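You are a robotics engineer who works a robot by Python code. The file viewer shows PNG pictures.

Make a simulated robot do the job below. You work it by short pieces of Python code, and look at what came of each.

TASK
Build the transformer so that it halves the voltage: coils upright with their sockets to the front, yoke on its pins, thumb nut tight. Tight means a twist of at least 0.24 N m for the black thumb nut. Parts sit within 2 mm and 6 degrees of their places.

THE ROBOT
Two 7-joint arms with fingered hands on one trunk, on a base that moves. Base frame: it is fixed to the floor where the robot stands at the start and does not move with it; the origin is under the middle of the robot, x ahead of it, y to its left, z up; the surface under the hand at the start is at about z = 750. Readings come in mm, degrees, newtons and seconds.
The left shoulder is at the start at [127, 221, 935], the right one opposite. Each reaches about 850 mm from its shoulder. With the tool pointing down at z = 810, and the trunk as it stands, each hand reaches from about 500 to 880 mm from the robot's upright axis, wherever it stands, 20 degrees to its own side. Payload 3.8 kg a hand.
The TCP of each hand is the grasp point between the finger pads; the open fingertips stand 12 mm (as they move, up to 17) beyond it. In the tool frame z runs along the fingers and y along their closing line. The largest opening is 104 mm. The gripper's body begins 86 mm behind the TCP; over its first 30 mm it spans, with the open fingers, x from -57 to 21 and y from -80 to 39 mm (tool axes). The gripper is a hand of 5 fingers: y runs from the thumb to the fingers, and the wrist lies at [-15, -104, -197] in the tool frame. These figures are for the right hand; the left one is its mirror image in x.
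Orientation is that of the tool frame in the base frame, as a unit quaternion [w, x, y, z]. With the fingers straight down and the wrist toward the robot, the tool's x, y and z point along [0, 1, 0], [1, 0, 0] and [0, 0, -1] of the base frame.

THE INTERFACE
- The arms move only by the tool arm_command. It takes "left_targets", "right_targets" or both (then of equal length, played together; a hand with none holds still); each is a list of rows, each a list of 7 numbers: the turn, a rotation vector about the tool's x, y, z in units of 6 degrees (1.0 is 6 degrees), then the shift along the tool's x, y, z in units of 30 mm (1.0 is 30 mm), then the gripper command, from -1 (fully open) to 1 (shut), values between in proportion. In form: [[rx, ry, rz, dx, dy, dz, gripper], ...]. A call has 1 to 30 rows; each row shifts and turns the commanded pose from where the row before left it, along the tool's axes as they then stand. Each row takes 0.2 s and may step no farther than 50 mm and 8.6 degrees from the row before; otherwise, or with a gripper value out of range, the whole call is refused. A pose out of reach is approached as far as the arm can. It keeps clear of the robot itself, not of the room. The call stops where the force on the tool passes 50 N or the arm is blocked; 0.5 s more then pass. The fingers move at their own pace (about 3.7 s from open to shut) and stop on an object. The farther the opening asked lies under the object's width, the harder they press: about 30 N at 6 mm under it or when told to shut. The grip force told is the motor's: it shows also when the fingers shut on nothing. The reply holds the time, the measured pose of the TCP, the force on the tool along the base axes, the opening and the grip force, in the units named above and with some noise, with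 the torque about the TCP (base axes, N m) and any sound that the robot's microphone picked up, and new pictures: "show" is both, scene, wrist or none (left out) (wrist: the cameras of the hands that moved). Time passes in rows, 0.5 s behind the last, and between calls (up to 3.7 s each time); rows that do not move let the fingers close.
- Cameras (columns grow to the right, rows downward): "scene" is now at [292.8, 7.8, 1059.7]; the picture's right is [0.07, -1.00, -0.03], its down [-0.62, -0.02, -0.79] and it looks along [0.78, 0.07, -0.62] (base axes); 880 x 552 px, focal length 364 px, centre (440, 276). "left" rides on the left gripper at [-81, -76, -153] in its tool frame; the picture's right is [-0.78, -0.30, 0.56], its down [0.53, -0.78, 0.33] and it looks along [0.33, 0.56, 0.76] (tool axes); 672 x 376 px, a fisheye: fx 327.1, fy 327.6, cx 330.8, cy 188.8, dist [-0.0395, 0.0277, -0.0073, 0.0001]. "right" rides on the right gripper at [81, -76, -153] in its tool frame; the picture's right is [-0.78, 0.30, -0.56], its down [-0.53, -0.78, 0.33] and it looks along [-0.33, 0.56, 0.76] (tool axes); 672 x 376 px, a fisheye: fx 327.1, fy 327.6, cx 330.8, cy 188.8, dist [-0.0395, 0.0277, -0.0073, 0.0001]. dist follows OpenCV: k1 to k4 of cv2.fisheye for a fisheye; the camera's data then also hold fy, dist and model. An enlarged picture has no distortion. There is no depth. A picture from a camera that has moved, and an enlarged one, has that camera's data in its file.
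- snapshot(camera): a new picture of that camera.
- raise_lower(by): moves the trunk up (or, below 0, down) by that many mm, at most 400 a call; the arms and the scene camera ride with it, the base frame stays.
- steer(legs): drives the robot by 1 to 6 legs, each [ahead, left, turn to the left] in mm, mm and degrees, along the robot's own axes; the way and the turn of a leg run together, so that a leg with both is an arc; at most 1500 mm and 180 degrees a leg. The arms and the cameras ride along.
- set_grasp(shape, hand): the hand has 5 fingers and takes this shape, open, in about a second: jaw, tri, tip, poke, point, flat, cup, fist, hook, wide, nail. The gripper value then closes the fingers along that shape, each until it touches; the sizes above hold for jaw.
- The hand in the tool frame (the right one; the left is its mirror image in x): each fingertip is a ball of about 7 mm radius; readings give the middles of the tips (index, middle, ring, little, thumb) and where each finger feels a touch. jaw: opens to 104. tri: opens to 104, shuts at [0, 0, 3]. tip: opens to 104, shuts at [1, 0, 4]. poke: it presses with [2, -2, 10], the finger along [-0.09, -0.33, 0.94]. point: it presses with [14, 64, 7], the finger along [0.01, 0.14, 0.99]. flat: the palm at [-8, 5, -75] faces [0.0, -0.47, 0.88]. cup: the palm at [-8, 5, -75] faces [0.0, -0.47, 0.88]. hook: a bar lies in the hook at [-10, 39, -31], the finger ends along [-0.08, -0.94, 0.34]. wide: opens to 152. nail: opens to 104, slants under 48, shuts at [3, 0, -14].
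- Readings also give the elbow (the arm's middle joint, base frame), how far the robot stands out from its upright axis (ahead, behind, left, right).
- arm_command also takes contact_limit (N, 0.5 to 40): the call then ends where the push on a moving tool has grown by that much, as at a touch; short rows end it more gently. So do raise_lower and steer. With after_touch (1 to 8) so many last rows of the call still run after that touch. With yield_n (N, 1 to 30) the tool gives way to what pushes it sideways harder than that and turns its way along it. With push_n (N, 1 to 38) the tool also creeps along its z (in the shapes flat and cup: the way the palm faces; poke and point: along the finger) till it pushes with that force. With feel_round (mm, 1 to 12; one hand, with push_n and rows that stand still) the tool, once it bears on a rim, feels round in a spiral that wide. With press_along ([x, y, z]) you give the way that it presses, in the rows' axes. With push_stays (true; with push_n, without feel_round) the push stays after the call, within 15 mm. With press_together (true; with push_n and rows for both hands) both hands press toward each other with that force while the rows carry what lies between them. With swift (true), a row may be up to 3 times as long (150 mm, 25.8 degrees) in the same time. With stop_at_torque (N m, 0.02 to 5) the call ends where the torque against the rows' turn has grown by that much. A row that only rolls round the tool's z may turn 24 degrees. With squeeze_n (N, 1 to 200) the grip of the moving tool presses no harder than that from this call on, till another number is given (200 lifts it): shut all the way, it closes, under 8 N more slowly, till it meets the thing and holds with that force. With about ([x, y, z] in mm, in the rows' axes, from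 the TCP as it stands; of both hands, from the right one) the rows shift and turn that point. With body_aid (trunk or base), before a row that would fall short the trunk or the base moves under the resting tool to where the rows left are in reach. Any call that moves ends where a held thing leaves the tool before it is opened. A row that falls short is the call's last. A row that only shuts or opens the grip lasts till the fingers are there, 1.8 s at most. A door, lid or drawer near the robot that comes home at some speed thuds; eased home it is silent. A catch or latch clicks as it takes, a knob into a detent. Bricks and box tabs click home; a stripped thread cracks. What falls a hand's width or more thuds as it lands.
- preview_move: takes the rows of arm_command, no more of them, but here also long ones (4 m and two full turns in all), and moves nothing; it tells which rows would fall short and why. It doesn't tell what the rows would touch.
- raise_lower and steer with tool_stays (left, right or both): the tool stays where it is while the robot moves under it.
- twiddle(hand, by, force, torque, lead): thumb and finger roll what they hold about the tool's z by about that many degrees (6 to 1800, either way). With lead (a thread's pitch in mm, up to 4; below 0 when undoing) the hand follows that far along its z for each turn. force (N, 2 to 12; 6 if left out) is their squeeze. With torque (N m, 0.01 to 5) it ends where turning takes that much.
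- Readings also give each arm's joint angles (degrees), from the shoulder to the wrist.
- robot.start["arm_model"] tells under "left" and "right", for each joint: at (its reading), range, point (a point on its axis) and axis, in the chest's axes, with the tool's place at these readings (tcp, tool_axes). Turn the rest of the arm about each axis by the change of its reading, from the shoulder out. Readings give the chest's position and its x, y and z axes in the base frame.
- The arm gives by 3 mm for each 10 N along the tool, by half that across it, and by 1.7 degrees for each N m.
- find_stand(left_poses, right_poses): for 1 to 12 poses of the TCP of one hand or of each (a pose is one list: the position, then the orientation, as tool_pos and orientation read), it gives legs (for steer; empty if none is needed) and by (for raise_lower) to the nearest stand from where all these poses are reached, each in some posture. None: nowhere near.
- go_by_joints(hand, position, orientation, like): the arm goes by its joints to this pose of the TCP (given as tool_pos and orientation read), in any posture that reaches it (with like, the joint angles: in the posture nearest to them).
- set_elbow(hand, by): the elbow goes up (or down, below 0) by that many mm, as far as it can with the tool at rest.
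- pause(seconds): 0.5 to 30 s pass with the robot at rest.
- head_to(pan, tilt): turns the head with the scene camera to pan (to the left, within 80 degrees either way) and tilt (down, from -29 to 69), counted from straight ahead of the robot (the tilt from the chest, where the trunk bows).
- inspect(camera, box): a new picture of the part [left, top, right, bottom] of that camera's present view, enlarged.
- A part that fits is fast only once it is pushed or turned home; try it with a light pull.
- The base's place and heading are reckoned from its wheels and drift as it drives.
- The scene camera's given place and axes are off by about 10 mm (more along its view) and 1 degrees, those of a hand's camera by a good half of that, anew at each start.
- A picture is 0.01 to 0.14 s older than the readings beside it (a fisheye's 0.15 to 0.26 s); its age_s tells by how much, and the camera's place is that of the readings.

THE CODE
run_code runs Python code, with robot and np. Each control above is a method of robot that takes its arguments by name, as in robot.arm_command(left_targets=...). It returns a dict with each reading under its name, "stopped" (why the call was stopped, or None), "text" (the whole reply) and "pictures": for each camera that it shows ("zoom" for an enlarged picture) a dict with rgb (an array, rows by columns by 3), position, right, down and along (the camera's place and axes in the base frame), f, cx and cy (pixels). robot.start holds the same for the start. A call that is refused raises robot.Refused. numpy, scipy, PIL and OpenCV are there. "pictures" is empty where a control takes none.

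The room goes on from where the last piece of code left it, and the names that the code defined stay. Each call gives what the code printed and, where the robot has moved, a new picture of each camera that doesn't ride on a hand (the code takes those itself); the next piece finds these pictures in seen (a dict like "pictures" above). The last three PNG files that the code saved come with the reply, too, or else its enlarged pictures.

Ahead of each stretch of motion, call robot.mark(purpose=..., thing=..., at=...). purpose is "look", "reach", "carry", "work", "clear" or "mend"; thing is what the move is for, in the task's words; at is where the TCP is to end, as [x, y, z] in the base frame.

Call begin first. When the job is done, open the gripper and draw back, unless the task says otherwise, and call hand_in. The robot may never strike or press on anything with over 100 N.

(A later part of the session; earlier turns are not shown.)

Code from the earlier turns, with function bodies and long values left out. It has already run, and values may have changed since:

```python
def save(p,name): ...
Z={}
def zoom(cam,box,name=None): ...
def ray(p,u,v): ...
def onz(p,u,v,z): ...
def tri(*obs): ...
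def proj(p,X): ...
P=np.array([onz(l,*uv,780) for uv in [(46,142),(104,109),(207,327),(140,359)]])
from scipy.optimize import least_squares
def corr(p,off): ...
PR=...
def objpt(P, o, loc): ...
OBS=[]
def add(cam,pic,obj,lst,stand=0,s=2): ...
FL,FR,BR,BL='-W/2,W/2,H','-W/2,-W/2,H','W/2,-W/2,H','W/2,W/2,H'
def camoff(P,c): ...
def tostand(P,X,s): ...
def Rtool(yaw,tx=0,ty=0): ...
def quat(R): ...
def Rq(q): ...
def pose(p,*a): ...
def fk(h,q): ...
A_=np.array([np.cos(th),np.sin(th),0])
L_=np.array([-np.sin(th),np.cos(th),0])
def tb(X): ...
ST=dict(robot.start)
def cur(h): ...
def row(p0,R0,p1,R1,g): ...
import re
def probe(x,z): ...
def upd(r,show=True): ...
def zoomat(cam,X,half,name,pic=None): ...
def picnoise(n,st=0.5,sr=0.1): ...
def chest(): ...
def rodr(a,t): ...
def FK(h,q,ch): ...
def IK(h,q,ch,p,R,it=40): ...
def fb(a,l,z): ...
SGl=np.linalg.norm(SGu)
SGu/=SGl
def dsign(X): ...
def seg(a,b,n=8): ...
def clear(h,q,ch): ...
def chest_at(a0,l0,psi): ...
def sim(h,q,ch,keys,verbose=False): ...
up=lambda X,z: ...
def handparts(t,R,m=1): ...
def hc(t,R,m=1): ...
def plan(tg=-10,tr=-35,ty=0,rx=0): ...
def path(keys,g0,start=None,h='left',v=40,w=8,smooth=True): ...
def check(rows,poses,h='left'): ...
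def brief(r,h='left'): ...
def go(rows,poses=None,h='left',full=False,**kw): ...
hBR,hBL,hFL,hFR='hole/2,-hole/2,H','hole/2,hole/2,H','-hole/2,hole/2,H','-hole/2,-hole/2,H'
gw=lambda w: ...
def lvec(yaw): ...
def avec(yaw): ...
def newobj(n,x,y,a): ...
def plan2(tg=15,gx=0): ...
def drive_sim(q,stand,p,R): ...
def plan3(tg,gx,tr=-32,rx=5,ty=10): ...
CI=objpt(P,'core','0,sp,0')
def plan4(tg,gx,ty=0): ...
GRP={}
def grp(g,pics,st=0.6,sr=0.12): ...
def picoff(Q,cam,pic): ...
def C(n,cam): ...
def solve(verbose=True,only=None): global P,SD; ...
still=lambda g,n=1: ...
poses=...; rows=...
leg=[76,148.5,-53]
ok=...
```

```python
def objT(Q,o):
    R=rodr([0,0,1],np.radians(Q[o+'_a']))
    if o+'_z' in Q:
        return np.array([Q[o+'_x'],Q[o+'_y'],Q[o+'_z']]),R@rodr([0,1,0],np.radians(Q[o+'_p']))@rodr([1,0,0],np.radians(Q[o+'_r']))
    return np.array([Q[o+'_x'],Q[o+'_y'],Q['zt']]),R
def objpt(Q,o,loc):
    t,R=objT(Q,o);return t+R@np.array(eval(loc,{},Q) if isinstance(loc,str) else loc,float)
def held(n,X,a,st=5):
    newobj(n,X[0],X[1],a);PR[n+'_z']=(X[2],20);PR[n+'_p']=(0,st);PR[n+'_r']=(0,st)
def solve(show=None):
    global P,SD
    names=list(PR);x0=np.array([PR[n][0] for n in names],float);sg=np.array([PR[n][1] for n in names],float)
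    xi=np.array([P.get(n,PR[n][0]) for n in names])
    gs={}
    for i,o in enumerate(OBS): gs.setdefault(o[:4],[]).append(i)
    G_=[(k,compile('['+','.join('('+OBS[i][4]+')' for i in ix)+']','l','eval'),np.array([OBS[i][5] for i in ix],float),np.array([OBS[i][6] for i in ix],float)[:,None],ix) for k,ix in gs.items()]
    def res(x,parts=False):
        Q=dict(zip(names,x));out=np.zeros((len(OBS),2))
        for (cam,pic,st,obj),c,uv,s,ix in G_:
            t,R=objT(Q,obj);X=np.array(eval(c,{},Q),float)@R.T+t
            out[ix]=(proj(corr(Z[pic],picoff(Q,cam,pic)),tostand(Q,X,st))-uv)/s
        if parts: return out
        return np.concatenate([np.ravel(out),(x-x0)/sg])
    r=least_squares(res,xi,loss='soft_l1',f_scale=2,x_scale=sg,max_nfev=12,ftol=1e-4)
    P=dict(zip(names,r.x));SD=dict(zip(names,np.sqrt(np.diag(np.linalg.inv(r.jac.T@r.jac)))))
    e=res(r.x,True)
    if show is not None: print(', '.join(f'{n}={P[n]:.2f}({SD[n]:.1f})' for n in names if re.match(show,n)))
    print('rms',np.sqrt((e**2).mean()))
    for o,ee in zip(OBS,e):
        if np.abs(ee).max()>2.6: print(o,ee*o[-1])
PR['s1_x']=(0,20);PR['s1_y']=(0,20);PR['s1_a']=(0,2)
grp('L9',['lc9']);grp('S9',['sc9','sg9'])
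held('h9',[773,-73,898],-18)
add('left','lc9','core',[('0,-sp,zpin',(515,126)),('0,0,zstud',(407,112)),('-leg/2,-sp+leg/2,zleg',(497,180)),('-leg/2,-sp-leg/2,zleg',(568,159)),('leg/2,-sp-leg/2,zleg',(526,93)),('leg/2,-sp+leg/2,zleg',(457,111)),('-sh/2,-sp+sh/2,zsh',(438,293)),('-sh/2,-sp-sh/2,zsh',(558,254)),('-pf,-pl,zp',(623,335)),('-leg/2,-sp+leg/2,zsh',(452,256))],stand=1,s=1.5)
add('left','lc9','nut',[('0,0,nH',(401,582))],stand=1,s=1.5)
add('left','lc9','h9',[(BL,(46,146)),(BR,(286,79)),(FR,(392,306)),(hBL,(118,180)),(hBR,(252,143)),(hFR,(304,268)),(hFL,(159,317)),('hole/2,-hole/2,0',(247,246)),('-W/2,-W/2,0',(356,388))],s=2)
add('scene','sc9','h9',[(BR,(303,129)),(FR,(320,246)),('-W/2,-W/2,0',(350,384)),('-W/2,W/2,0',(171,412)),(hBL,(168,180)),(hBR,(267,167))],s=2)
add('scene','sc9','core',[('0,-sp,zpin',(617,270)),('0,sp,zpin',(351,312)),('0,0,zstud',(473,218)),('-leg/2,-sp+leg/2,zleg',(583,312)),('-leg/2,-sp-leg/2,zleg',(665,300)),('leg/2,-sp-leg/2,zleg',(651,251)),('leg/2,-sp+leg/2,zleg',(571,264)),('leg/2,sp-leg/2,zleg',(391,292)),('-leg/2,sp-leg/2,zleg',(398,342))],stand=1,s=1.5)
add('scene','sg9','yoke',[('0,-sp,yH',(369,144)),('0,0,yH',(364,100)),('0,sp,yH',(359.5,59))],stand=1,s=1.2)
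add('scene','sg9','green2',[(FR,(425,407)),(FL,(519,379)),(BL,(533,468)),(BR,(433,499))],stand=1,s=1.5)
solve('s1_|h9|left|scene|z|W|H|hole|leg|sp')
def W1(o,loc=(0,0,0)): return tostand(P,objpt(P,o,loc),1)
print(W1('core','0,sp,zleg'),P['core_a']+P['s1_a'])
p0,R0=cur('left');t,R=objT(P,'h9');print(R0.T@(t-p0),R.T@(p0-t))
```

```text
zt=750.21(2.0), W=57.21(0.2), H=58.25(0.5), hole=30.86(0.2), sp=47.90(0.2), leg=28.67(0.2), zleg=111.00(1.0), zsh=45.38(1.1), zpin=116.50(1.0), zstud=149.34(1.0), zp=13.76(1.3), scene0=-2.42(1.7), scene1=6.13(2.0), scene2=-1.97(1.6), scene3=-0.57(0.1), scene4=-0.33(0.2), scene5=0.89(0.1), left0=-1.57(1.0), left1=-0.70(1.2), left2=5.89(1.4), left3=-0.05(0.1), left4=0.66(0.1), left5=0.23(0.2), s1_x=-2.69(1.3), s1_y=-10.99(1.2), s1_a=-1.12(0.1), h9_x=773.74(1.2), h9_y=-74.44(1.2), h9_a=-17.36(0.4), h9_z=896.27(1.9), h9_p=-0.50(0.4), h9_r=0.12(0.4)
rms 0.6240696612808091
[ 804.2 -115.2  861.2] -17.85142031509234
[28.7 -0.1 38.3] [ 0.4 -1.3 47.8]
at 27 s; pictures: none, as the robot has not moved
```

```python
SG0=tostand(P,fb(422,193,752),1);Rs=rodr([0,0,1],np.radians(P['s1_a']));SGu=Rs@SGu;SGv=Rs@L_
def dsign(X):
    d=X-SG0;u=np.clip(d@SGu,0,SGl);v=np.clip(d@SGv,-425,0)
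    return np.linalg.norm(d-u[:,None]*SGu-v[:,None]*SGv,axis=1)-2
def fb1(a,l,z): return tostand(P,fb(a,l,z),1)
def toolfor(o,tool,X,yaw):
    t,R=objT(P,o) if isinstance(o,str) else o
    D=rodr([0,0,1],np.radians(yaw))@R.T
    return np.array(X)+D@(tool[0]-t),D@tool[1]
ca=P['core_a']+P['s1_a']
p1,R1=toolfor('h9',cur('left'),up(W1('core','0,sp,zleg'),11),ca)
robot.mark(purpose='carry',thing='600-turn coil',at=up(p1,-77).tolist())
rows,poses=path([(up(p1,12),R1,gw(41)),(p1,R1,gw(41))],gw(41),v=16)
check(rows,poses)
r=go(rows,poses);print(p1)
p=zoom('left',[255,140,500,376],'lc10')
p=zoom('scene',[320,180,467,272],'sc10')
```

```text
6 rows; sign clearance (88, 'wrist') q [ 60.  76. -82.  86.  62. -19.  76.] | every row is in reach
left fingertips at the last pose, as now bent (base frame): [[831.0, -133.0, 919.0], [836.0, -121.0, 910.0], [841.0, -106.0, 903.0], [843.0, -86.0, 905.0], [771.0, -107.0, 917.0]]
t 29.1 stopped None pos [803.5, -116.5, 920.7] F [-0.3, 0.0, -4.3] M [-0.03, 0.0, -0.01] w 44.7 gf 19.8 q [59.3, 75.8, -80.6, 86.8, 60.3, -19.6, 77.7] elbow [594.0, 294.8, 1206.4]
[ 804.2 -116.6  920. ]
at 29 s; pictures: scene, lc10.png, sc10.png
```

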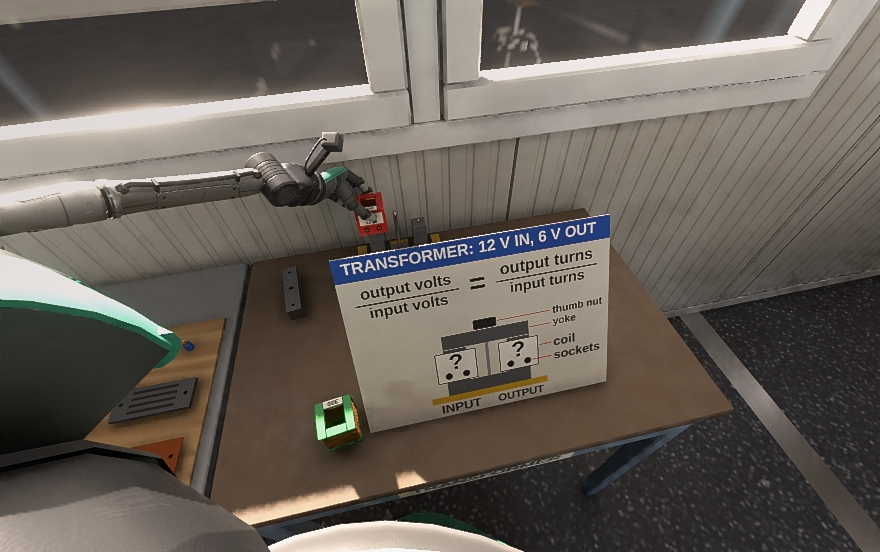

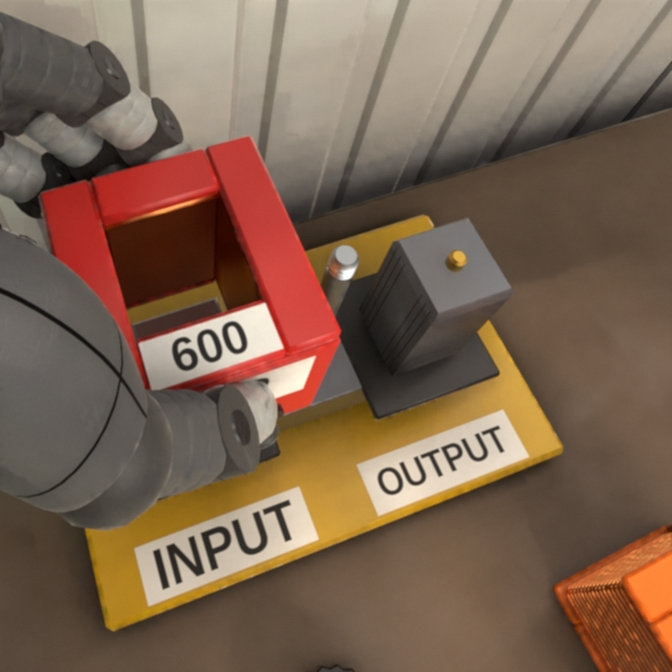

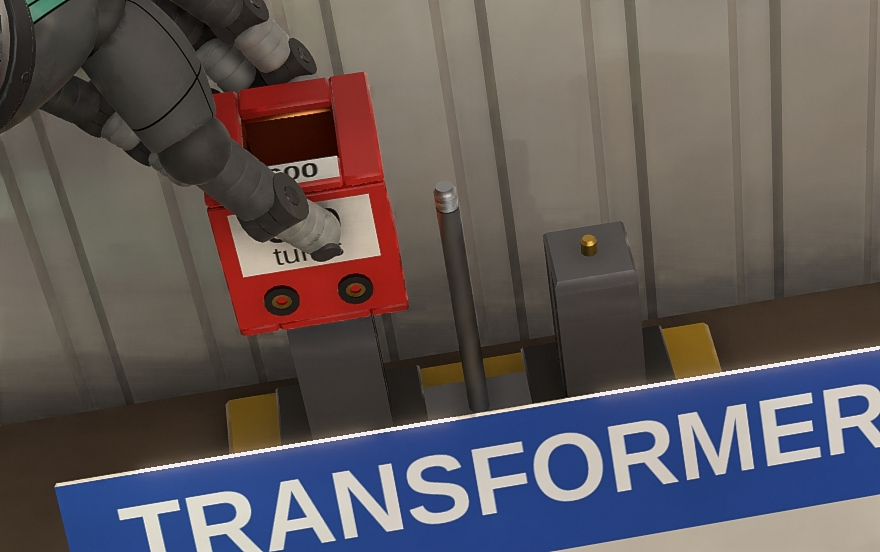

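```python
grp('L10',['lc10','lz10']);GRP['sc10']='S9'
held('h10',[804,-115,872],-18)
add('left','lc10','core',[('0,-sp,zpin',(458,256)),('0,0,zstud',(346,255)),('-leg/2,-sp+leg/2,zleg',(437,314)),('-leg/2,-sp-leg/2,zleg',(513,290)),('leg/2,-sp-leg/2,zleg',(467,216)),('leg/2,-sp+leg/2,zleg',(395,240)),('-sh/2,-sp+sh/2,zsh',(377,417)),('-sh/2,-sp-sh/2,zsh',(500,373)),('-pf,-pl,zp',(564,451)),('-pf,pl,zp',(109,629)),('pb,-pl,zp',(427,213)),('-leg/2,-sp+leg/2,zsh',(393,376)),('leg/2,sp-leg/2,zleg',(215,297))],stand=1,s=1.5)
add('left','lc10','h10',[(BL,(41,194)),(BR,(251,135)),(FR,(342,333)),(hBL,(103,224)),(hBR,(221,191)),(hFR,(266,300)),(hFL,(139,342)),('hole/2,-hole/2,0',(216,280)),('-W/2,-W/2,0',(311,405))],s=2)
add('scene','sc10','h10',[(BR,(366,71)),(FR,(384,178)),('-W/2,-W/2,0',(409,309)),('-W/2,W/2,0',(241,335)),(hBL,(241,118)),(hBR,(333,105))],s=2)
add('scene','sc10','core',[('0,-sp,zpin',(589,239)),('0,0,zstud',(445,187)),('-leg/2,-sp+leg/2,zleg',(555,282)),('-leg/2,-sp-leg/2,zleg',(637,269)),('leg/2,-sp-leg/2,zleg',(623,220)),('leg/2,-sp+leg/2,zleg',(543,233))],stand=1,s=1.5)
solve('s1_|h10')
def relcore(o,loc,ol=(0,0,0)):
    ca=P['core_a']+P['s1_a'];d=rodr([0,0,1],np.radians(ca)).T@(objpt(P,o,ol)-W1('core',loc));return d,round(P[o+'_a']-ca,2),round(P[o+'_p'],2),round(P[o+'_r'],2)
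print(relcore('h10','0,sp,zleg'))
p=zoom('left',[295,235,370,295],'lz10')
```

```text
s1_x=-2.65(1.2), s1_y=-10.66(1.1), s1_a=-1.10(0.1), h10_x=804.34(1.1), h10_y=-114.50(1.2), h10_a=-17.78(0.4), h10_z=872.06(1.9), h10_p=-0.09(0.5), h10_r=-0.14(0.4)
rms 0.6301932850546551
(array([-0.2,  0.4, 10.9]), np.float64(0.07), np.float64(-0.09), np.float64(-0.14))
at 29 s; pictures: lz10.png
```

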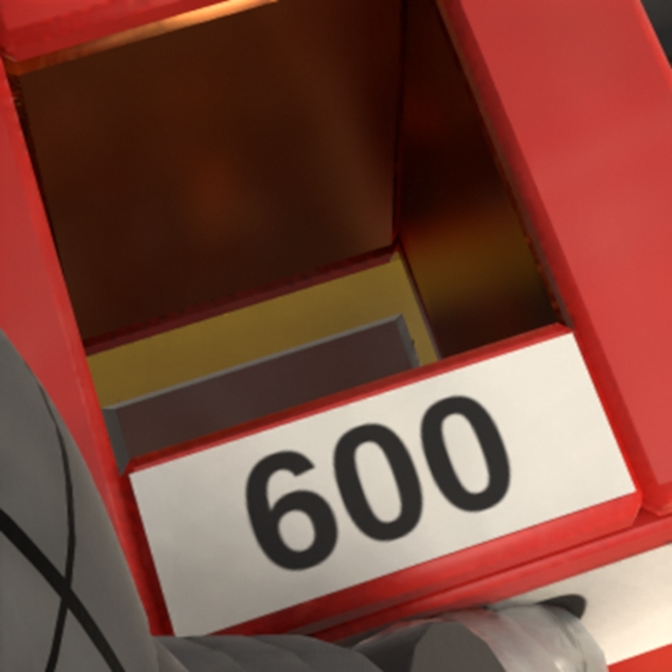

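```python
p0,R0=cur('left');ca=P['core_a']+P['s1_a']
dl=0.2*avec(ca)-0.3*lvec(ca)
rows,poses=path([(up(p0+dl,-5),R0,gw(41)),(up(p0+dl,-79),R0,gw(41))],gw(41),v=5,smooth=False)
r=go(rows,poses,contact_limit=6,full=True)
p=zoom('left',[255,140,500,376],'lc11')
p=zoom('scene',[320,180,467,272],'sc11')
```

```text
time: 32.7
left_tool_pos: [803.3, -117.7, 842.7]
left_orientation: [0.175, 0.772, 0.559, -0.245]
left_contact_force: [1.5, 1.7, -2.4]
left_moment: [-0.03, -0.08, 0.02]
left_gripper_width: 44.7
left_finger_force: 20.2
left_shape: jaw
left_fingertips: [[-5.8, 30.6, 4.5], [11.6, 31.8, 3.5], [28.2, 32.0, 1.4], [42.6, 26.0, -11.8], [1.3, -34.1, 2.9]]
left_touch: [[-4.4, 27.3, 4.3], [11.0, 27.1, 4.2], [27.5, 26.2, 1.7], -, [1.3, -28.8, 3.3]]
left_joint angles: [50.7, 67.7, -79.2, 76.2, 51.3, -11.8, 83.8]
left_elbow: [592.0, 270.1, 1168.8]
right_tool_pos: [237.9, -439.3, 1379.5]
right_orientation: [0.001, 0.951, 0.309, -0.001]
right_contact_force: [0.2, -0.4, 0.4]
right_moment: [0.0, 0.0, 0.0]
right_gripper_width: 103.7
right_finger_force: 0.0
right_shape: jaw
right_fingertips: [[5.3, 57.7, 2.2], [-11.3, 59.0, 4.2], [-28.0, 59.3, 0.0], [-42.4, 56.4, -19.0], [-0.4, -59.0, 2.3]]
right_joint angles: [113.6, 46.0, -62.2, 88.5, -101.9, 105.5, -141.9]
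right_elbow: [-71.9, -332.8, 1347.5]
left joints allow a turn about the tool's z of: [70.0, -100.0]
trunk travel left (down, up): [-330.0, 127.0]
robot x, y, heading: [127.2, 90.3, -53.8]
stands out: [610.0, 384.0, 537.0, 490.0]
chest position: [119.9, 106.8, 1258.2]
chest axes: [[0.5883, -0.8074, -0.0445], [0.8082, 0.5889, -0.0007], [0.0268, -0.0356, 0.999]]
head pan, tilt: [24.9, 45.9]
at 33 s; pictures: scene, lc11.png, sc11.png
```

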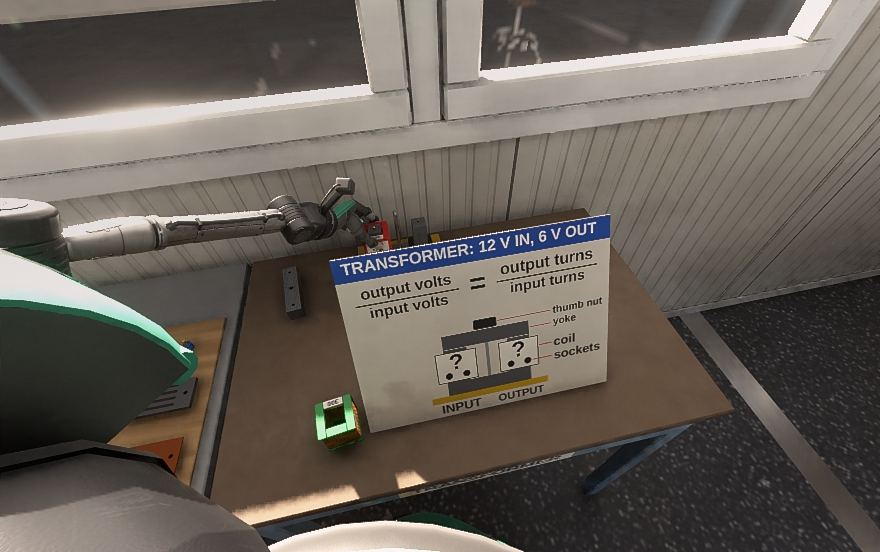

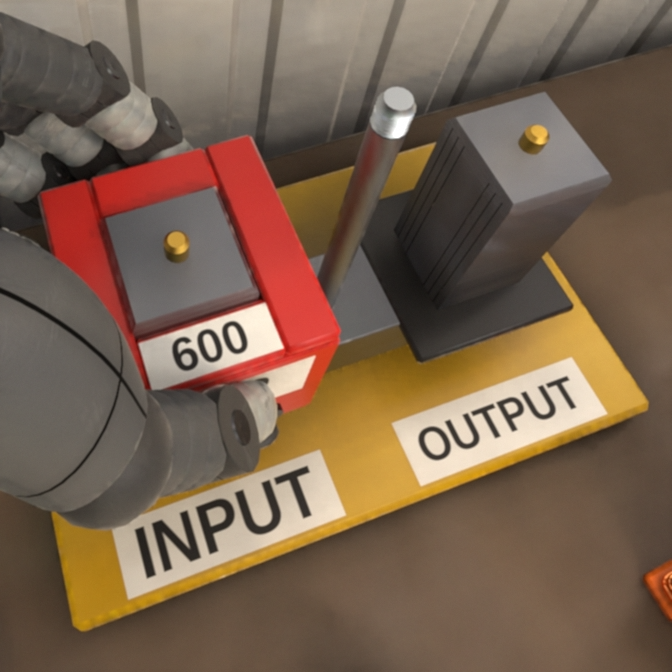

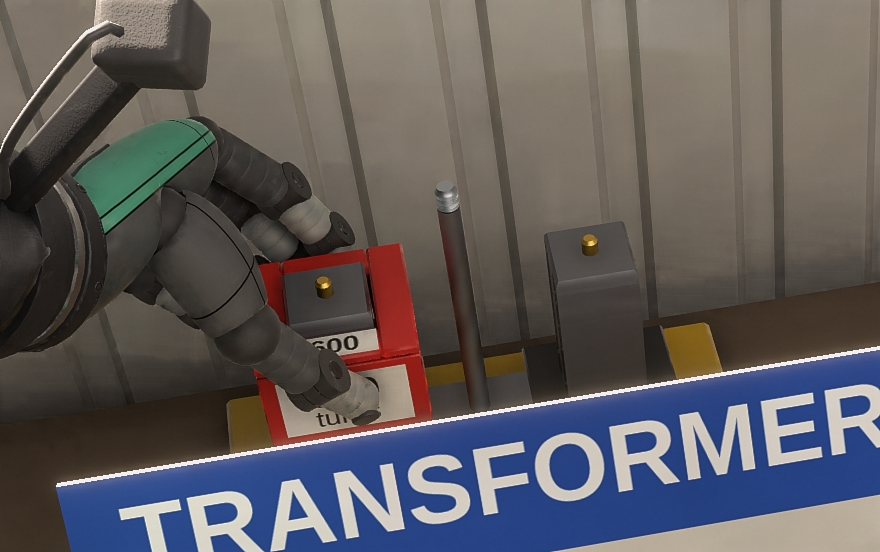

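```python
p0,R0=cur('left')
rows,poses=path([(p0+[0.4,0.4,-3],R0,gw(41))],gw(41),v=1.1,smooth=False)
r=go(rows,poses,contact_limit=4)
if ST['left_contact_force'][2]>-1.5:
    robot.mark(purpose='clear',thing='600-turn coil',at=up(p0,70).tolist())
    r=go(still(gw(76)))
p=zoom('left',[255,140,500,376],'lc12')
```

```text
t 34.0 stopped stopped in row 3 (left hand): the force on the tool changed by as much as was asked; the commanded pose now lies on the row's line, as far along as the tool got pos [804.3, -119.1, 842.2] F [0.3, 0.4, -1.0] M [-0.01, -0.07, -0.03] w 44.7 gf 19.9 q [50.9, 67.5, -79.6, 75.7, 52.1, -11.4, 83.1] elbow [591.7, 267.9, 1169.5]
t 36.0 stopped None pos [803.0, -118.2, 840.8] F [-0.1, 0.3, -0.9] M [-0.03, 0.01, 0.02] w 78.7 gf 0.1 q [50.9, 67.4, -79.7, 75.7, 52.2, -11.4, 83.0] elbow [591.7, 267.9, 1169.5]
at 36 s; pictures: scene, lc12.png
```

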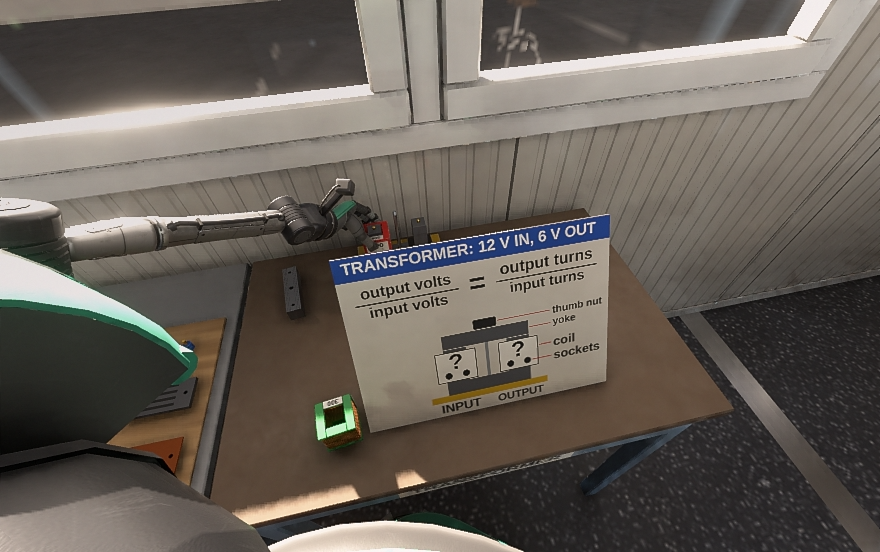

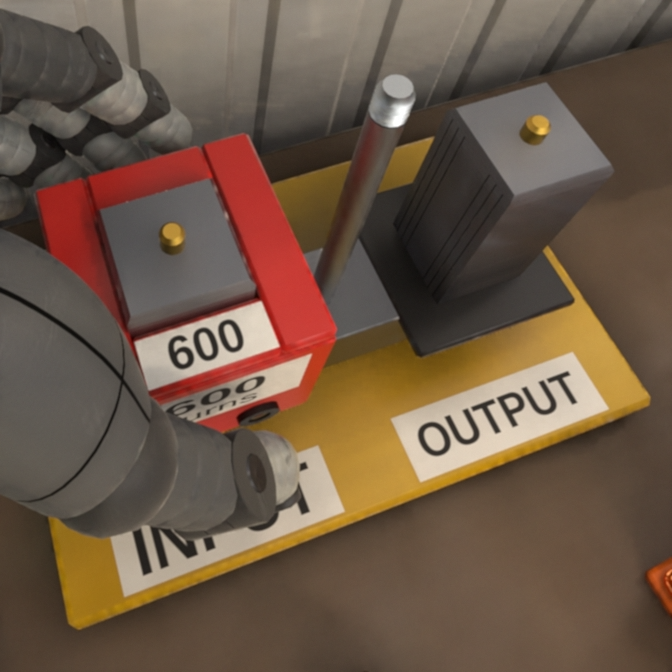

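```python
grp('L12',['lc12']);held('h12',[804,-115,795],-18)
add('left','lc12','core',[('0,-sp,zpin',(539,124)),('0,sp,zpin',(172,233)),('0,0,zstud',(397,88)),('-leg/2,-sp+leg/2,zleg',(514,198)),('-leg/2,-sp-leg/2,zleg',(614,171)),('leg/2,-sp-leg/2,zleg',(546,83)),('leg/2,-sp+leg/2,zleg',(453,108)),('-sh/2,-sp+sh/2,zsh',(420,353)),('-sh/2,-sp-sh/2,zsh',(576,299)),('-pf,-pl,zp',(652,401)),('-pf,pl,zp',(74,628)),('-leg/2,-sp+leg/2,zsh',(440,303)),
 ('leg/2,sp-leg/2,zleg',(209,180)),('leg/2,sp+leg/2,zleg',(101,208)),('-leg/2,sp+leg/2,zleg',(129,322)),('-leg/2,sp-leg/2,zleg',(253,285))],stand=1,s=1.5)
add('left','lc12','h12',[(BL,(35,189)),(BR,(247,132)),(FR,(337,329)),(hFR,(262,298)),(hFL,(134,338)),('-W/2,-W/2,0',(307,402))],s=2)
solve('s1_|h12|z|left|sp|leg')
print(relcore('h12','0,sp,zsh'))
G2=W1('green2');gy=P['green2_a']+P['s1_a']-360;ca=P['core_a']+P['s1_a'];print(G2,gy)
p0,R0=cur('left');Rg=Rtool(gy,0,17)
tg=up(G2,46.5)-3*lvec(gy)
keys=[(p0+[0,0,45]+8*L_,R0,gw(76)),(fb1(765,205,915),Rtool(-35,0,-10),gw(85)),(fb1(660,310,915),Rtool(-90,0,10),gw(95)),(fb1(520,310,895),Rtool(-150,0,17),gw(95)),(up(tg,68)+12*L_,Rg,gw(95))]
rows,poses=path(keys,gw(76),v=35,w=8.3)
def trace(poses,step=3,h='left'):
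    q=ST[h+'_joint angles'];ch=chest()
    for i,(p,R) in enumerate(poses[1:]):
        q,e=IK(h,q,ch,p,R,12);c=clear(h,q,ch);k=min(c,key=c.get)
        if i%step==0 or i==len(poses)-2: print(i,tb(p).round(),q.round(),round(e*300),k,round(c[k]),'wall',round(895-max(((X@A_).max()+r) for X,r in handparts(p,R).values())))
trace(poses);print(len(rows));check(rows[:30],poses)
```

```text
zt=750.02(1.9), sp=47.93(0.1), leg=28.70(0.1), zleg=110.26(0.9), zsh=44.55(1.0), zpin=115.88(0.9), zstud=148.93(0.9), zp=12.76(1.1), left0=-1.13(1.0), left1=-0.97(1.1), left2=5.71(1.4), left3=-0.06(0.1), left4=0.57(0.1), left5=0.29(0.1), s1_x=-2.78(1.2), s1_y=-10.46(1.1), s1_a=-1.07(0.1), h12_x=803.78(1.2), h12_y=-115.58(1.3), h12_a=-17.79(0.5), h12_z=796.22(2.2), h12_p=0.30(0.6), h12_r=0.05(0.7)
rms 0.659742742596499
(array([-0.7, -0.9,  1.6]), np.float64(0.03), np.float64(0.3), np.float64(0.05))
[488.7  94.3 750. ] -191.74483970323718
0 [803. 122. 858.] [ 52.  70. -80.  79.  54. -13.  82.] 0 wrist 83 wall 17
3 [781. 165. 903.] [ 62.  80. -84.  91.  63. -25.  60.] 0 wrist 94 wall 31
6 [745. 213. 915.] [ 63.  89. -86. 100.  69. -28.  33.] 0 cam 72 wall 61
9 [702. 258. 915.] [ 62.  99. -88. 106.  94. -22. -14.] 0 cam 82 wall 110
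12 [659. 299. 915.] [ 66. 108. -95. 110. 119. -26. -63.] 0 palm 92 wall 170
15 [603. 300. 907.] [  74.  112. -105.  112.  131.  -37.  -97.] 0 fing 53 wall 249
18 [547. 302. 899.] [  77.  114. -109.  115.  131.  -49. -119.] 0 fing 35 wall 269
21 [496. 284. 885.] [  75.  110. -110.  118.  126.  -56. -132.] 0 fing 43 wall 281
24 [448. 252. 867.] [  74.  100. -110.  122.  117.  -62. -138.] 0 thumb 60 wall 296
25 [440. 247. 865.] [  73.   98. -111.  122.  115.  -62. -139.] 0 thumb 50 wall 300
26
26 rows; sign clearance (34, 'fing') q [  73.   98. -111.  122.  115.  -62. -139.] | every row is in reach
left fingertips at the last pose, as now bent (base frame): [[451.0, 124.0, 860.0], [448.0, 108.0, 865.0], [444.0, 94.0, 872.0], [441.0, 84.0, 891.0], [540.0, 99.0, 862.0]]
at 36 s; pictures: scene
```

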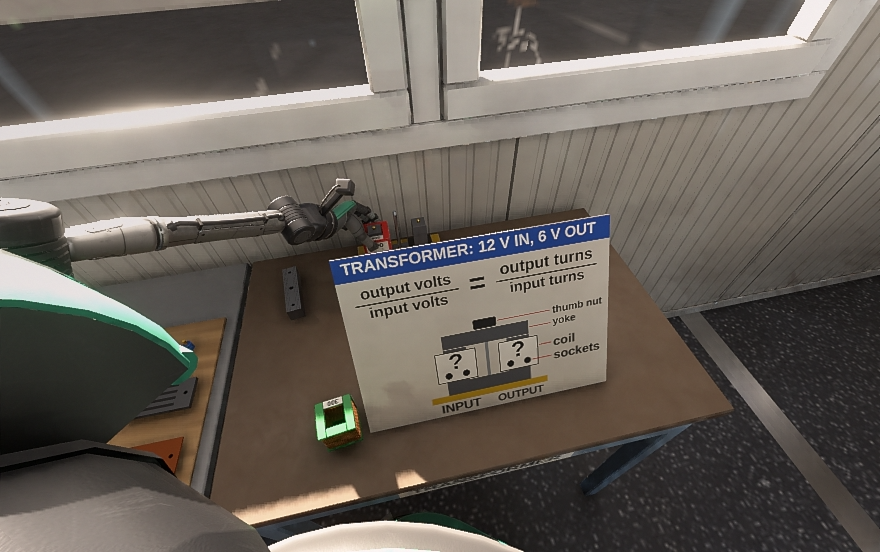

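```python
keys=[(p0+[0,0,52]+8*L_,R0,gw(76)),(fb1(765,205,918),Rtool(-35,0,-10),gw(85)),(fb1(660,322,915),Rtool(-90,0,10),gw(95)),(fb1(520,322,895),Rtool(-150,0,17),gw(95)),(up(tg,68)+12*L_,Rg,gw(95))]
rows,poses=path(keys,gw(76),v=35,w=8.3);check(rows,poses)
robot.mark(purpose='reach',thing='300-turn coil',at=tg.tolist())
r=go(rows,poses)
print(clear('left',ST['left_joint angles'],chest()))
Z['l13']=robot.snapshot(camera='left')['pictures']['left'];save(Z['l13'],'l13.png')
p=zoomat('left',up(G2,45),90,'lg13',Z['l13'])
print(proj(C('lg13','left'),[W1('green2',c) for c in (BL,BR,FR,FL)]))
p=zoom('scene',[320,180,467,272],'sc13')
```

```text
26 rows; sign clearance (45, 'fing') q [  74.   98. -111.  122.  115.  -63. -139.] | every row is in reach
left fingertips at the last pose, as now bent (base frame): [[451.0, 124.0, 860.0], [447.0, 108.0, 865.0], [443.0, 94.0, 873.0], [440.0, 84.0, 891.0], [539.0, 99.0, 863.0]]
t 41.7 stopped None pos [493.5, 109.1, 866.6] F [-0.4, 0.2, 0.6] M [0.0, 0.02, 0.01] w 96.7 gf 0.0 q [73.6, 98.8, -110.5, 122.3, 115.4, -62.9, -138.8] elbow [545.5, 392.1, 1254.3]
{'upper': 355.60946770910203, 'fore': 95.8796884519254, 'wrist': 87.63242869857224, 'flange': 69.59458112591143, 'cam': 92.38655690822348, 'palm': 63.631617884019306, 'thumb': 51.76854516054617, 'fing': 92.92914225340046}
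[[146.9 245.2]
 [300.  114.4]
 [421.7 355.6]
 [230.8 471.9]]
at 42 s; pictures: scene, l13.png, lg13.png, sc13.png
```

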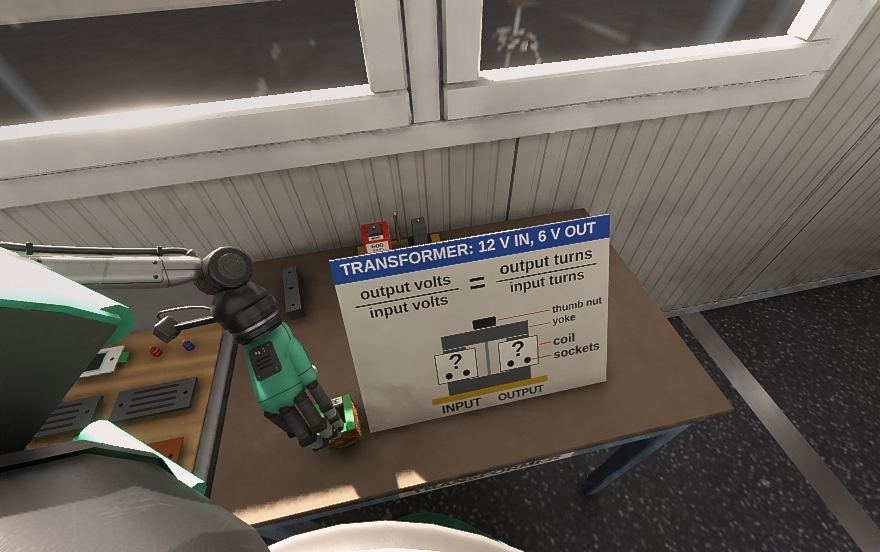

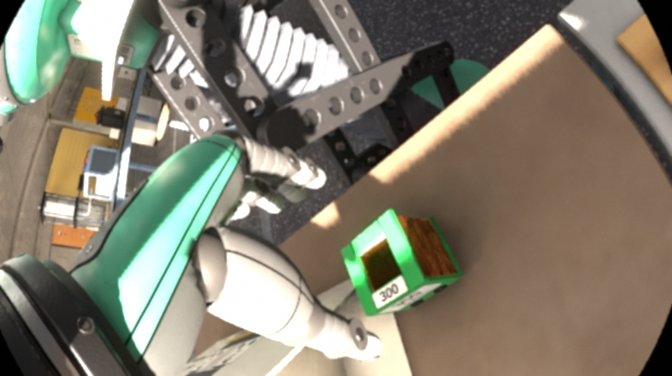

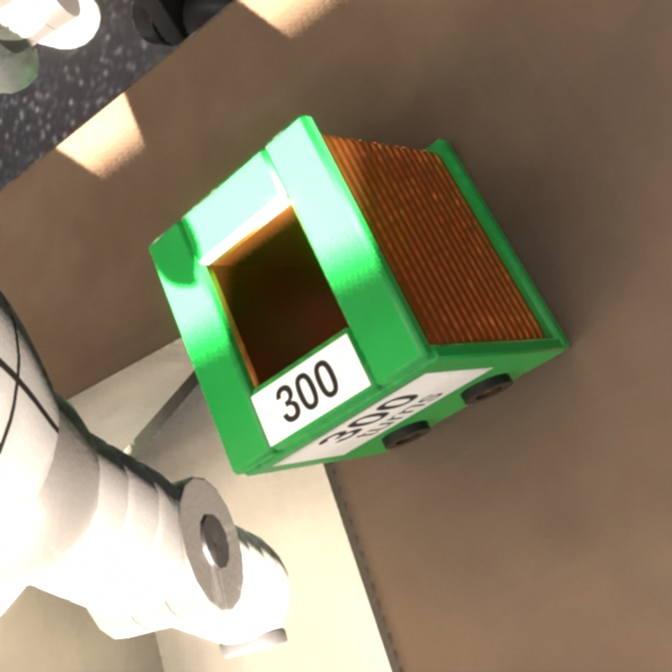

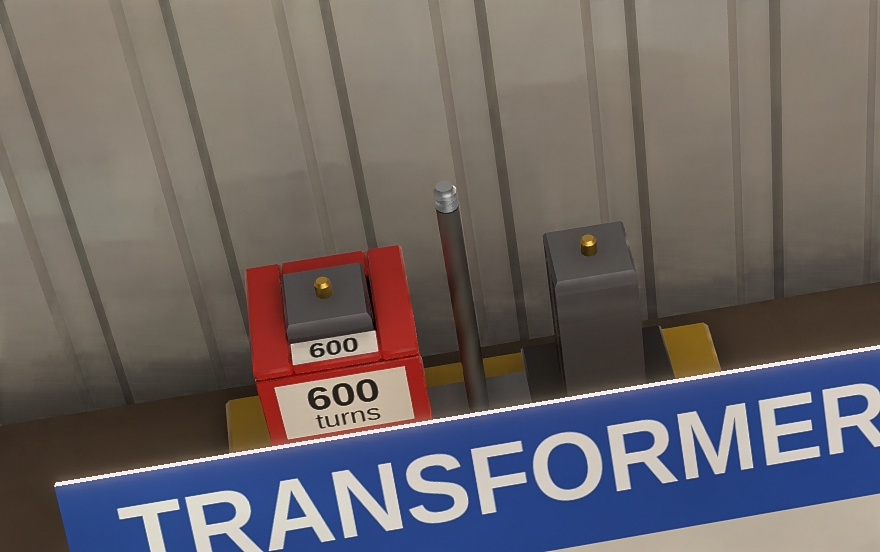

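```python
grp('L13',['lg13'])
add('left','lg13','green2',[(BL,(148,247)),(BR,(306,113)),(FR,(429,356)),(FL,(236,474)),('-W/2,-W/2,0',(570,346)),('W/2,-W/2,0',(445,137))],stand=1,s=2)
solve('green2|left|zt|H|W')
G2=W1('green2');gy=P['green2_a']+P['s1_a']-360;Rg=Rtool(gy,0,17)
tg=up(G2,39.5)-4*lvec(gy)-0.5*avec(gy);print(tg,gy)
rows,poses=path([(up(tg,38)+3*L_,Rg,gw(92)),(tg,Rg,gw(80))],gw(95),v=16)
check(rows,poses)
r=go(rows,poses)
print(clear('left',ST['left_joint angles'],chest()))
p=zoomat('left',up(G2,40),105,'lg14')
```

```text
zt=749.87(1.7), W=57.40(0.2), H=57.94(0.4), left0=-1.48(0.9), left1=-1.01(0.8), left2=6.06(1.3), left3=-0.05(0.1), left4=0.63(0.1), left5=0.36(0.1), green2_x=489.54(0.7), green2_y=101.28(0.8), green2_a=169.44(0.3)
rms 0.6565977776186406
[490.6  98.8 789.4] -191.6502871965355
6 rows; sign clearance (31, 'palm') q [  69.   85. -117.  111.  119.  -51. -144.] | every row is in reach
left fingertips at the last pose, as now bent (base frame): [[438.0, 116.0, 783.0], [434.0, 100.0, 788.0], [431.0, 85.0, 797.0], [431.0, 76.0, 817.0], [544.0, 88.0, 785.0]]
t 43.3 stopped None pos [490.4, 98.8, 787.5] F [1.0, 0.0, 0.3] M [0.04, 0.01, 0.02] w 78.7 gf 0.1 q [66.8, 85.5, -115.2, 110.7, 118.7, -51.4, -145.1] elbow [577.9, 339.6, 1224.7]
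{'upper': 325.36104398673126, 'fore': 73.02587763018083, 'wrist': 52.94132327685075, 'flange': 43.260784029610576, 'cam': 67.0790751619034, 'palm': 31.976728913705514, 'thumb': 56.299375138289975, 'fing': 52.223162403840675}
at 43 s; pictures: scene, lg14.png
```

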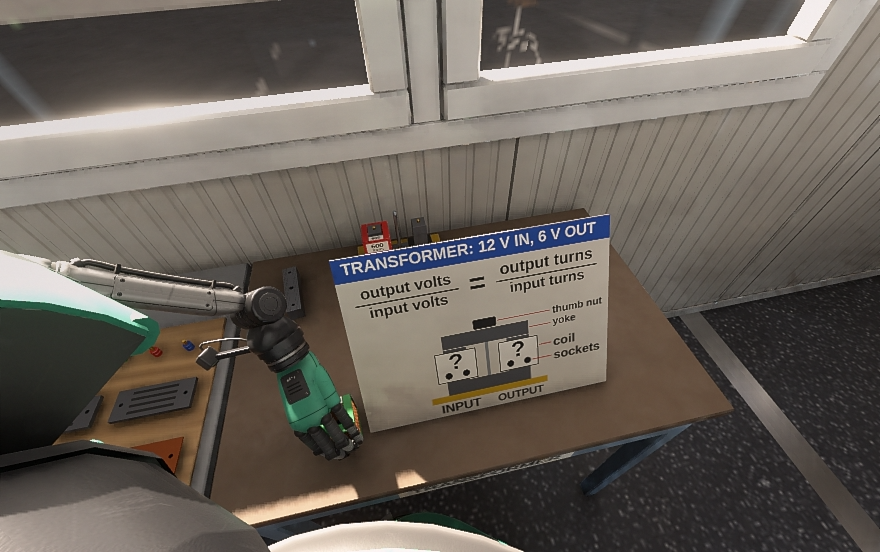

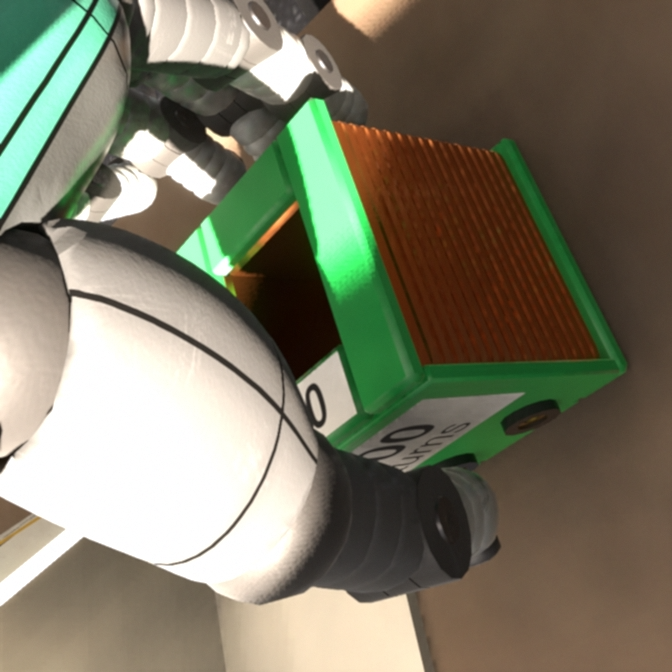

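```python
r=go(still(gw(41)),squeeze_n=25);print(ST['left_fingertips'],ST.get('left_touch'))
p=zoomat('left',up(G2,40),105,'lg15')
p0,R0=cur('left');ca=P['core_a']+P['s1_a']
p1,R1=toolfor((G2,rodr([0,0,1],np.radians(gy))),(p0,R0),up(W1('core','0,-sp,zleg'),16),ca)
print(p1,tb(p1))
g=gw(41)
keys=[(p0+[0,0,30]+8*L_,R0,g),(fb1(475,310,870),Rtool(-175,0,17),g),(fb1(640,335,915),Rtool(-105,0,17),g),(fb1(760,240,950),Rtool(-65,0,17),g),(fb1(790,130,960),Rtool(-35,0,17),g),(up(p1,42),R1,g),(p1,R1,g)]
rows,poses=path(keys,g,v=32,w=8.3);trace(poses,2);check(rows[:30],poses)
trace([(p0,R0)]+poses[1:]+[(up(p1,-z),R1) for z in (30,60,82)],100)
```

```text
t 44.8 stopped None pos [490.7, 98.6, 787.6] F [0.8, 0.0, 0.4] M [-0.01, -0.14, -0.02] w 45.6 gf 25.6 q [66.8, 85.6, -115.2, 110.8, 118.5, -51.3, -144.9] elbow [577.9, 339.6, 1224.7]
[[-5.7, 31.2, 4.6], [11.8, 31.5, 4.6], [27.5, 31.1, 0.3], [43.1, 31.5, -11.6], [-0.5, -34.1, 2.7]] [[-4.9, 27.1, 3.8], [12.8, 27.9, 3.9], [27.4, 25.6, 0.5], [40.9, 27.7, -10.4], [-1.6, -29.1, 3.2]]
[ 773.8 -209.6  913.7] [801.4  23.  913.7]
0 [441. 240. 803.] [  68.   88. -114.  113.  117.  -53. -144.] 0 palm 38 wall 299
2 [462. 277. 847.] [  71.  101. -112.  117.  121.  -58. -143.] 0 fing 68 wall 288
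4 [494. 305. 874.] [  73.  109. -110.  115.  127.  -59. -140.] 0 fing 61 wall 276
6 [533. 310. 885.] [  74.  112. -109.  113.  132.  -54. -132.] 0 fing 43 wall 264
8 [572. 316. 896.] [  75.  113. -108.  111.  135.  -47. -121.] 0 fing 55 wall 257
10 [611. 321. 906.] [  74.  113. -105.  111.  135.  -38. -108.] 0 fing 74 wall 247
12 [652. 318. 917.] [ 68. 112. -98. 111. 129. -27. -87.] 0 fing 91 wall 190
14 [700. 279. 932.] [ 49. 105. -77. 111.  96. -19. -36.] 0 palm 104 wall 128
16 [748. 239. 946.] [ 47.  94. -66. 107.  63. -32.   9.] 0 cam 57 wall 70
18 [773. 184. 954.] [ 51.  80. -62. 103.  46. -53.  32.] 0 cam 68 wall 40
20 [788. 123. 959.] [ 57.  62. -61.  93.  36. -73.  46.] 0 cam 100 wall 26
22 [797.  60. 957.] [ 63.  45. -62.  78.  29. -83.  53.] 0 fore 107 wall 21
24 [801.  23. 930.] [ 65.  34. -64.  63.  25. -83.  58.] 0 fore 90 wall 20
25 [801.  23. 914.] [ 64.  33. -65.  62.  25. -82.  59.] 0 fore 80 wall 20
26 rows; sign clearance (38, 'palm') q [ 64.  33. -65.  62.  25. -82.  59.] | every row is in reach
left fingertips at the last pose, as now bent (base frame): [[803.0, -221.0, 906.0], [808.0, -206.0, 911.0], [812.0, -192.0, 920.0], [816.0, -182.0, 936.0], [742.0, -198.0, 909.0]]
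0 [441. 240. 803.] [  68.   88. -114.  113.  117.  -53. -144.] 0 palm 38 wall 299
28 [801.  23. 832.] [ 60.  26. -67.  48.  22. -71.  62.] 0 fore 29 wall 20
at 45 s; pictures: scene, lg15.png
```

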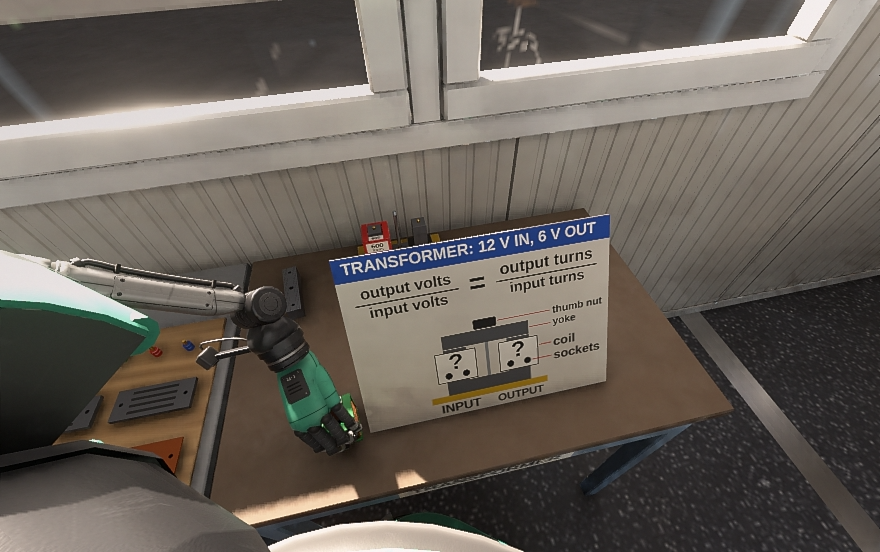

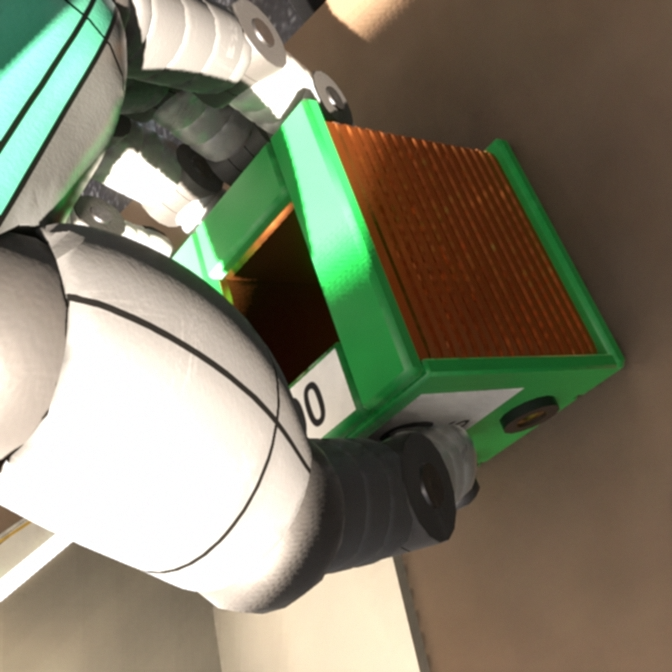

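```python
for zz,l2,y2 in [(960,335,-105),(990,335,-105),(960,335,-130),(960,335,-80)]:
    keys=[(p0+[0,0,30]+8*L_,R0,g),(fb1(475,315,890),Rtool(-178,0,17),g),(fb1(640,l2,zz),Rtool(y2,0,17),g),(fb1(760,240,zz+10),Rtool(-65+(y2+105)*0.8,0,17),g),(fb1(790,130,965),Rtool(-35+(y2+105)*.4,0,17),g),(up(p1,42),R1,g),(p1,R1,g)]
    rows,poses=path(keys,g,v=32,w=8.3);check(rows[:30],poses)
    trace([(p0,R0)]+poses[1:]+[(up(p1,-z),R1) for z in (30,60,82)],100)
```

```text
27 rows; sign clearance (38, 'palm') q [ 64.  33. -66.  62.  25. -81.  59.] | every row is in reach
left fingertips at the last pose, as now bent (base frame): [[802.0, -221.0, 906.0], [808.0, -206.0, 911.0], [812.0, -192.0, 920.0], [815.0, -182.0, 936.0], [742.0, -198.0, 909.0]]
0 [441. 240. 803.] [  68.   88. -114.  113.  117.  -53. -144.] 0 palm 38 wall 299
29 [801.  23. 832.] [ 60.  26. -68.  48.  22. -71.  62.] 0 fore 29 wall 20
27 rows; sign clearance (38, 'palm') q [ 63.  33. -64.  62.  24. -82.  59.] | every row is in reach
left fingertips at the last pose, as now bent (base frame): [[803.0, -221.0, 906.0], [808.0, -206.0, 911.0], [813.0, -192.0, 920.0], [816.0, -182.0, 936.0], [742.0, -198.0, 909.0]]
0 [441. 240. 803.] [  68.   88. -114.  113.  117.  -53. -144.] 0 palm 38 wall 299
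29 [801.  23. 832.] [ 59.  26. -66.  48.  21. -71.  62.] 0 fore 28 wall 20
26 rows; sign clearance (38, 'palm') q [ 73.  35. -82.  62.  37. -78.  65.] | every row is in reach
left fingertips at the last pose, as now bent (base frame): [[803.0, -221.0, 906.0], [808.0, -206.0, 911.0], [812.0, -192.0, 920.0], [816.0, -182.0, 936.0], [742.0, -198.0, 909.0]]
0 [441. 240. 803.] [  68.   88. -114.  113.  117.  -53. -144.] 0 palm 38 wall 299
28 [801.  23. 832.] [ 67.  28. -84.  48.  34. -68.  68.] 0 fore 41 wall 20
30 rows; sign clearance (38, 'palm') q [-60. 144.  28.  87.  70. -51.  90.] | every row is in reach
left fingertips at the last pose, as now bent (base frame): [[803.0, -221.0, 906.0], [808.0, -206.0, 911.0], [813.0, -192.0, 920.0], [816.0, -182.0, 936.0], [742.0, -198.0, 909.0]]
0 [441. 240. 803.] [  68.   88. -114.  113.  117.  -53. -144.] 0 palm 38 wall 299
32 [801.  23. 832.] [-60. 144.  21.  91.  64. -43. 100.] 123 wrist 60 wall 20
at 45 s; pictures: scene
```

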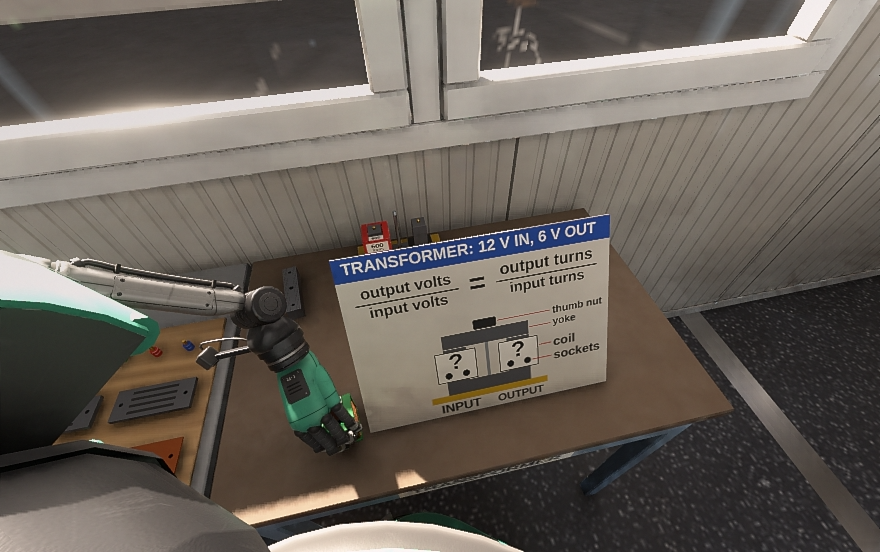

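```python
keys=[(p0+[0,0,30]+8*L_,R0,g),(fb1(475,315,880),Rtool(-180,0,17),g),(fb1(630,335,940),Rtool(-140,0,17),g),(fb1(735,235,962),Rtool(-90,0,17),g),(fb1(782,125,965),Rtool(-48,0,17),g),(up(p1,42),R1,g),(p1,R1,g)]
rows,poses=path(keys,g,v=32,w=8.3);trace(poses,3)
wall=min(895-max(((X@A_).max()+r) for X,r in handparts(p,R).values()) for p,R in poses);print('wall',wall,len(rows))
if wall>15 and len(rows)<=30:
    robot.mark(purpose='carry',thing='300-turn coil',at=up(p1,-82).tolist())
    r=go(rows,poses);print(ST['left_fingertips'])
    print(clear('left',ST['left_joint angles'],chest()))
    p=zoom('left',[265,150,495,376],'lc16')
    p=zoom('scene',[335,175,482,267],'sc16')
```

```text
0 [441. 240. 803.] [  68.   88. -114.  113.  117.  -53. -144.] 0 palm 38 wall 299
3 [471. 296. 868.] [  72.  105. -110.  117.  121.  -63. -144.] 0 fing 81 wall 279
6 [547. 316. 907.] [  76.  109. -105.  109.  130.  -65. -136.] 0 fing 54 wall 232
9 [633. 325. 940.] [  79.  107. -100.   99.  135.  -62. -121.] 0 fing 77 wall 186
12 [683. 276. 951.] [ 77. 103. -96. 103. 128. -43. -91.] 0 fing 72 wall 173
15 [733. 227. 961.] [ 72.  95. -87. 104.  96. -32. -40.] 0 cam 97 wall 99
18 [761. 164. 964.] [ 72.  82. -85. 104.  56. -44.  17.] 0 cam 65 wall 56
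21 [784.  98. 964.] [ 74.  63. -83.  93.  43. -65.  47.] 0 cam 93 wall 28
24 [801.  27. 956.] [ 77.  39. -82.  67.  39. -81.  63.] 0 wrist 119 wall 20
26 [801.  23. 914.] [ 74.  35. -84.  62.  38. -78.  66.] 0 wrist 91 wall 20
wall 19.820031811419312 27
t 50.7 stopped None pos [774.5, -208.1, 912.7] F [-0.4, 0.5, -3.5] M [-0.05, -0.01, 0.0] w 45.1 gf 20.3 q [76.1, 35.5, -88.3, 61.6, 40.9, -76.5, 66.8] elbow [582.1, 95.2, 1183.5]
[[-5.7, 30.8, 3.1], [11.4, 31.1, 2.9], [28.4, 31.0, -0.5], [41.7, 30.6, -11.4], [-0.2, -34.1, 3.2]]
{'upper': 138.40103903078207, 'fore': 103.2657945982759, 'wrist': 92.52925927579454, 'flange': 115.76765252551039, 'cam': 129.86399256285918, 'palm': 160.00338181453216, 'thumb': 160.24191575975064, 'fing': 279.235679585069}
at 51 s; pictures: scene, lc16.png, sc16.png
```

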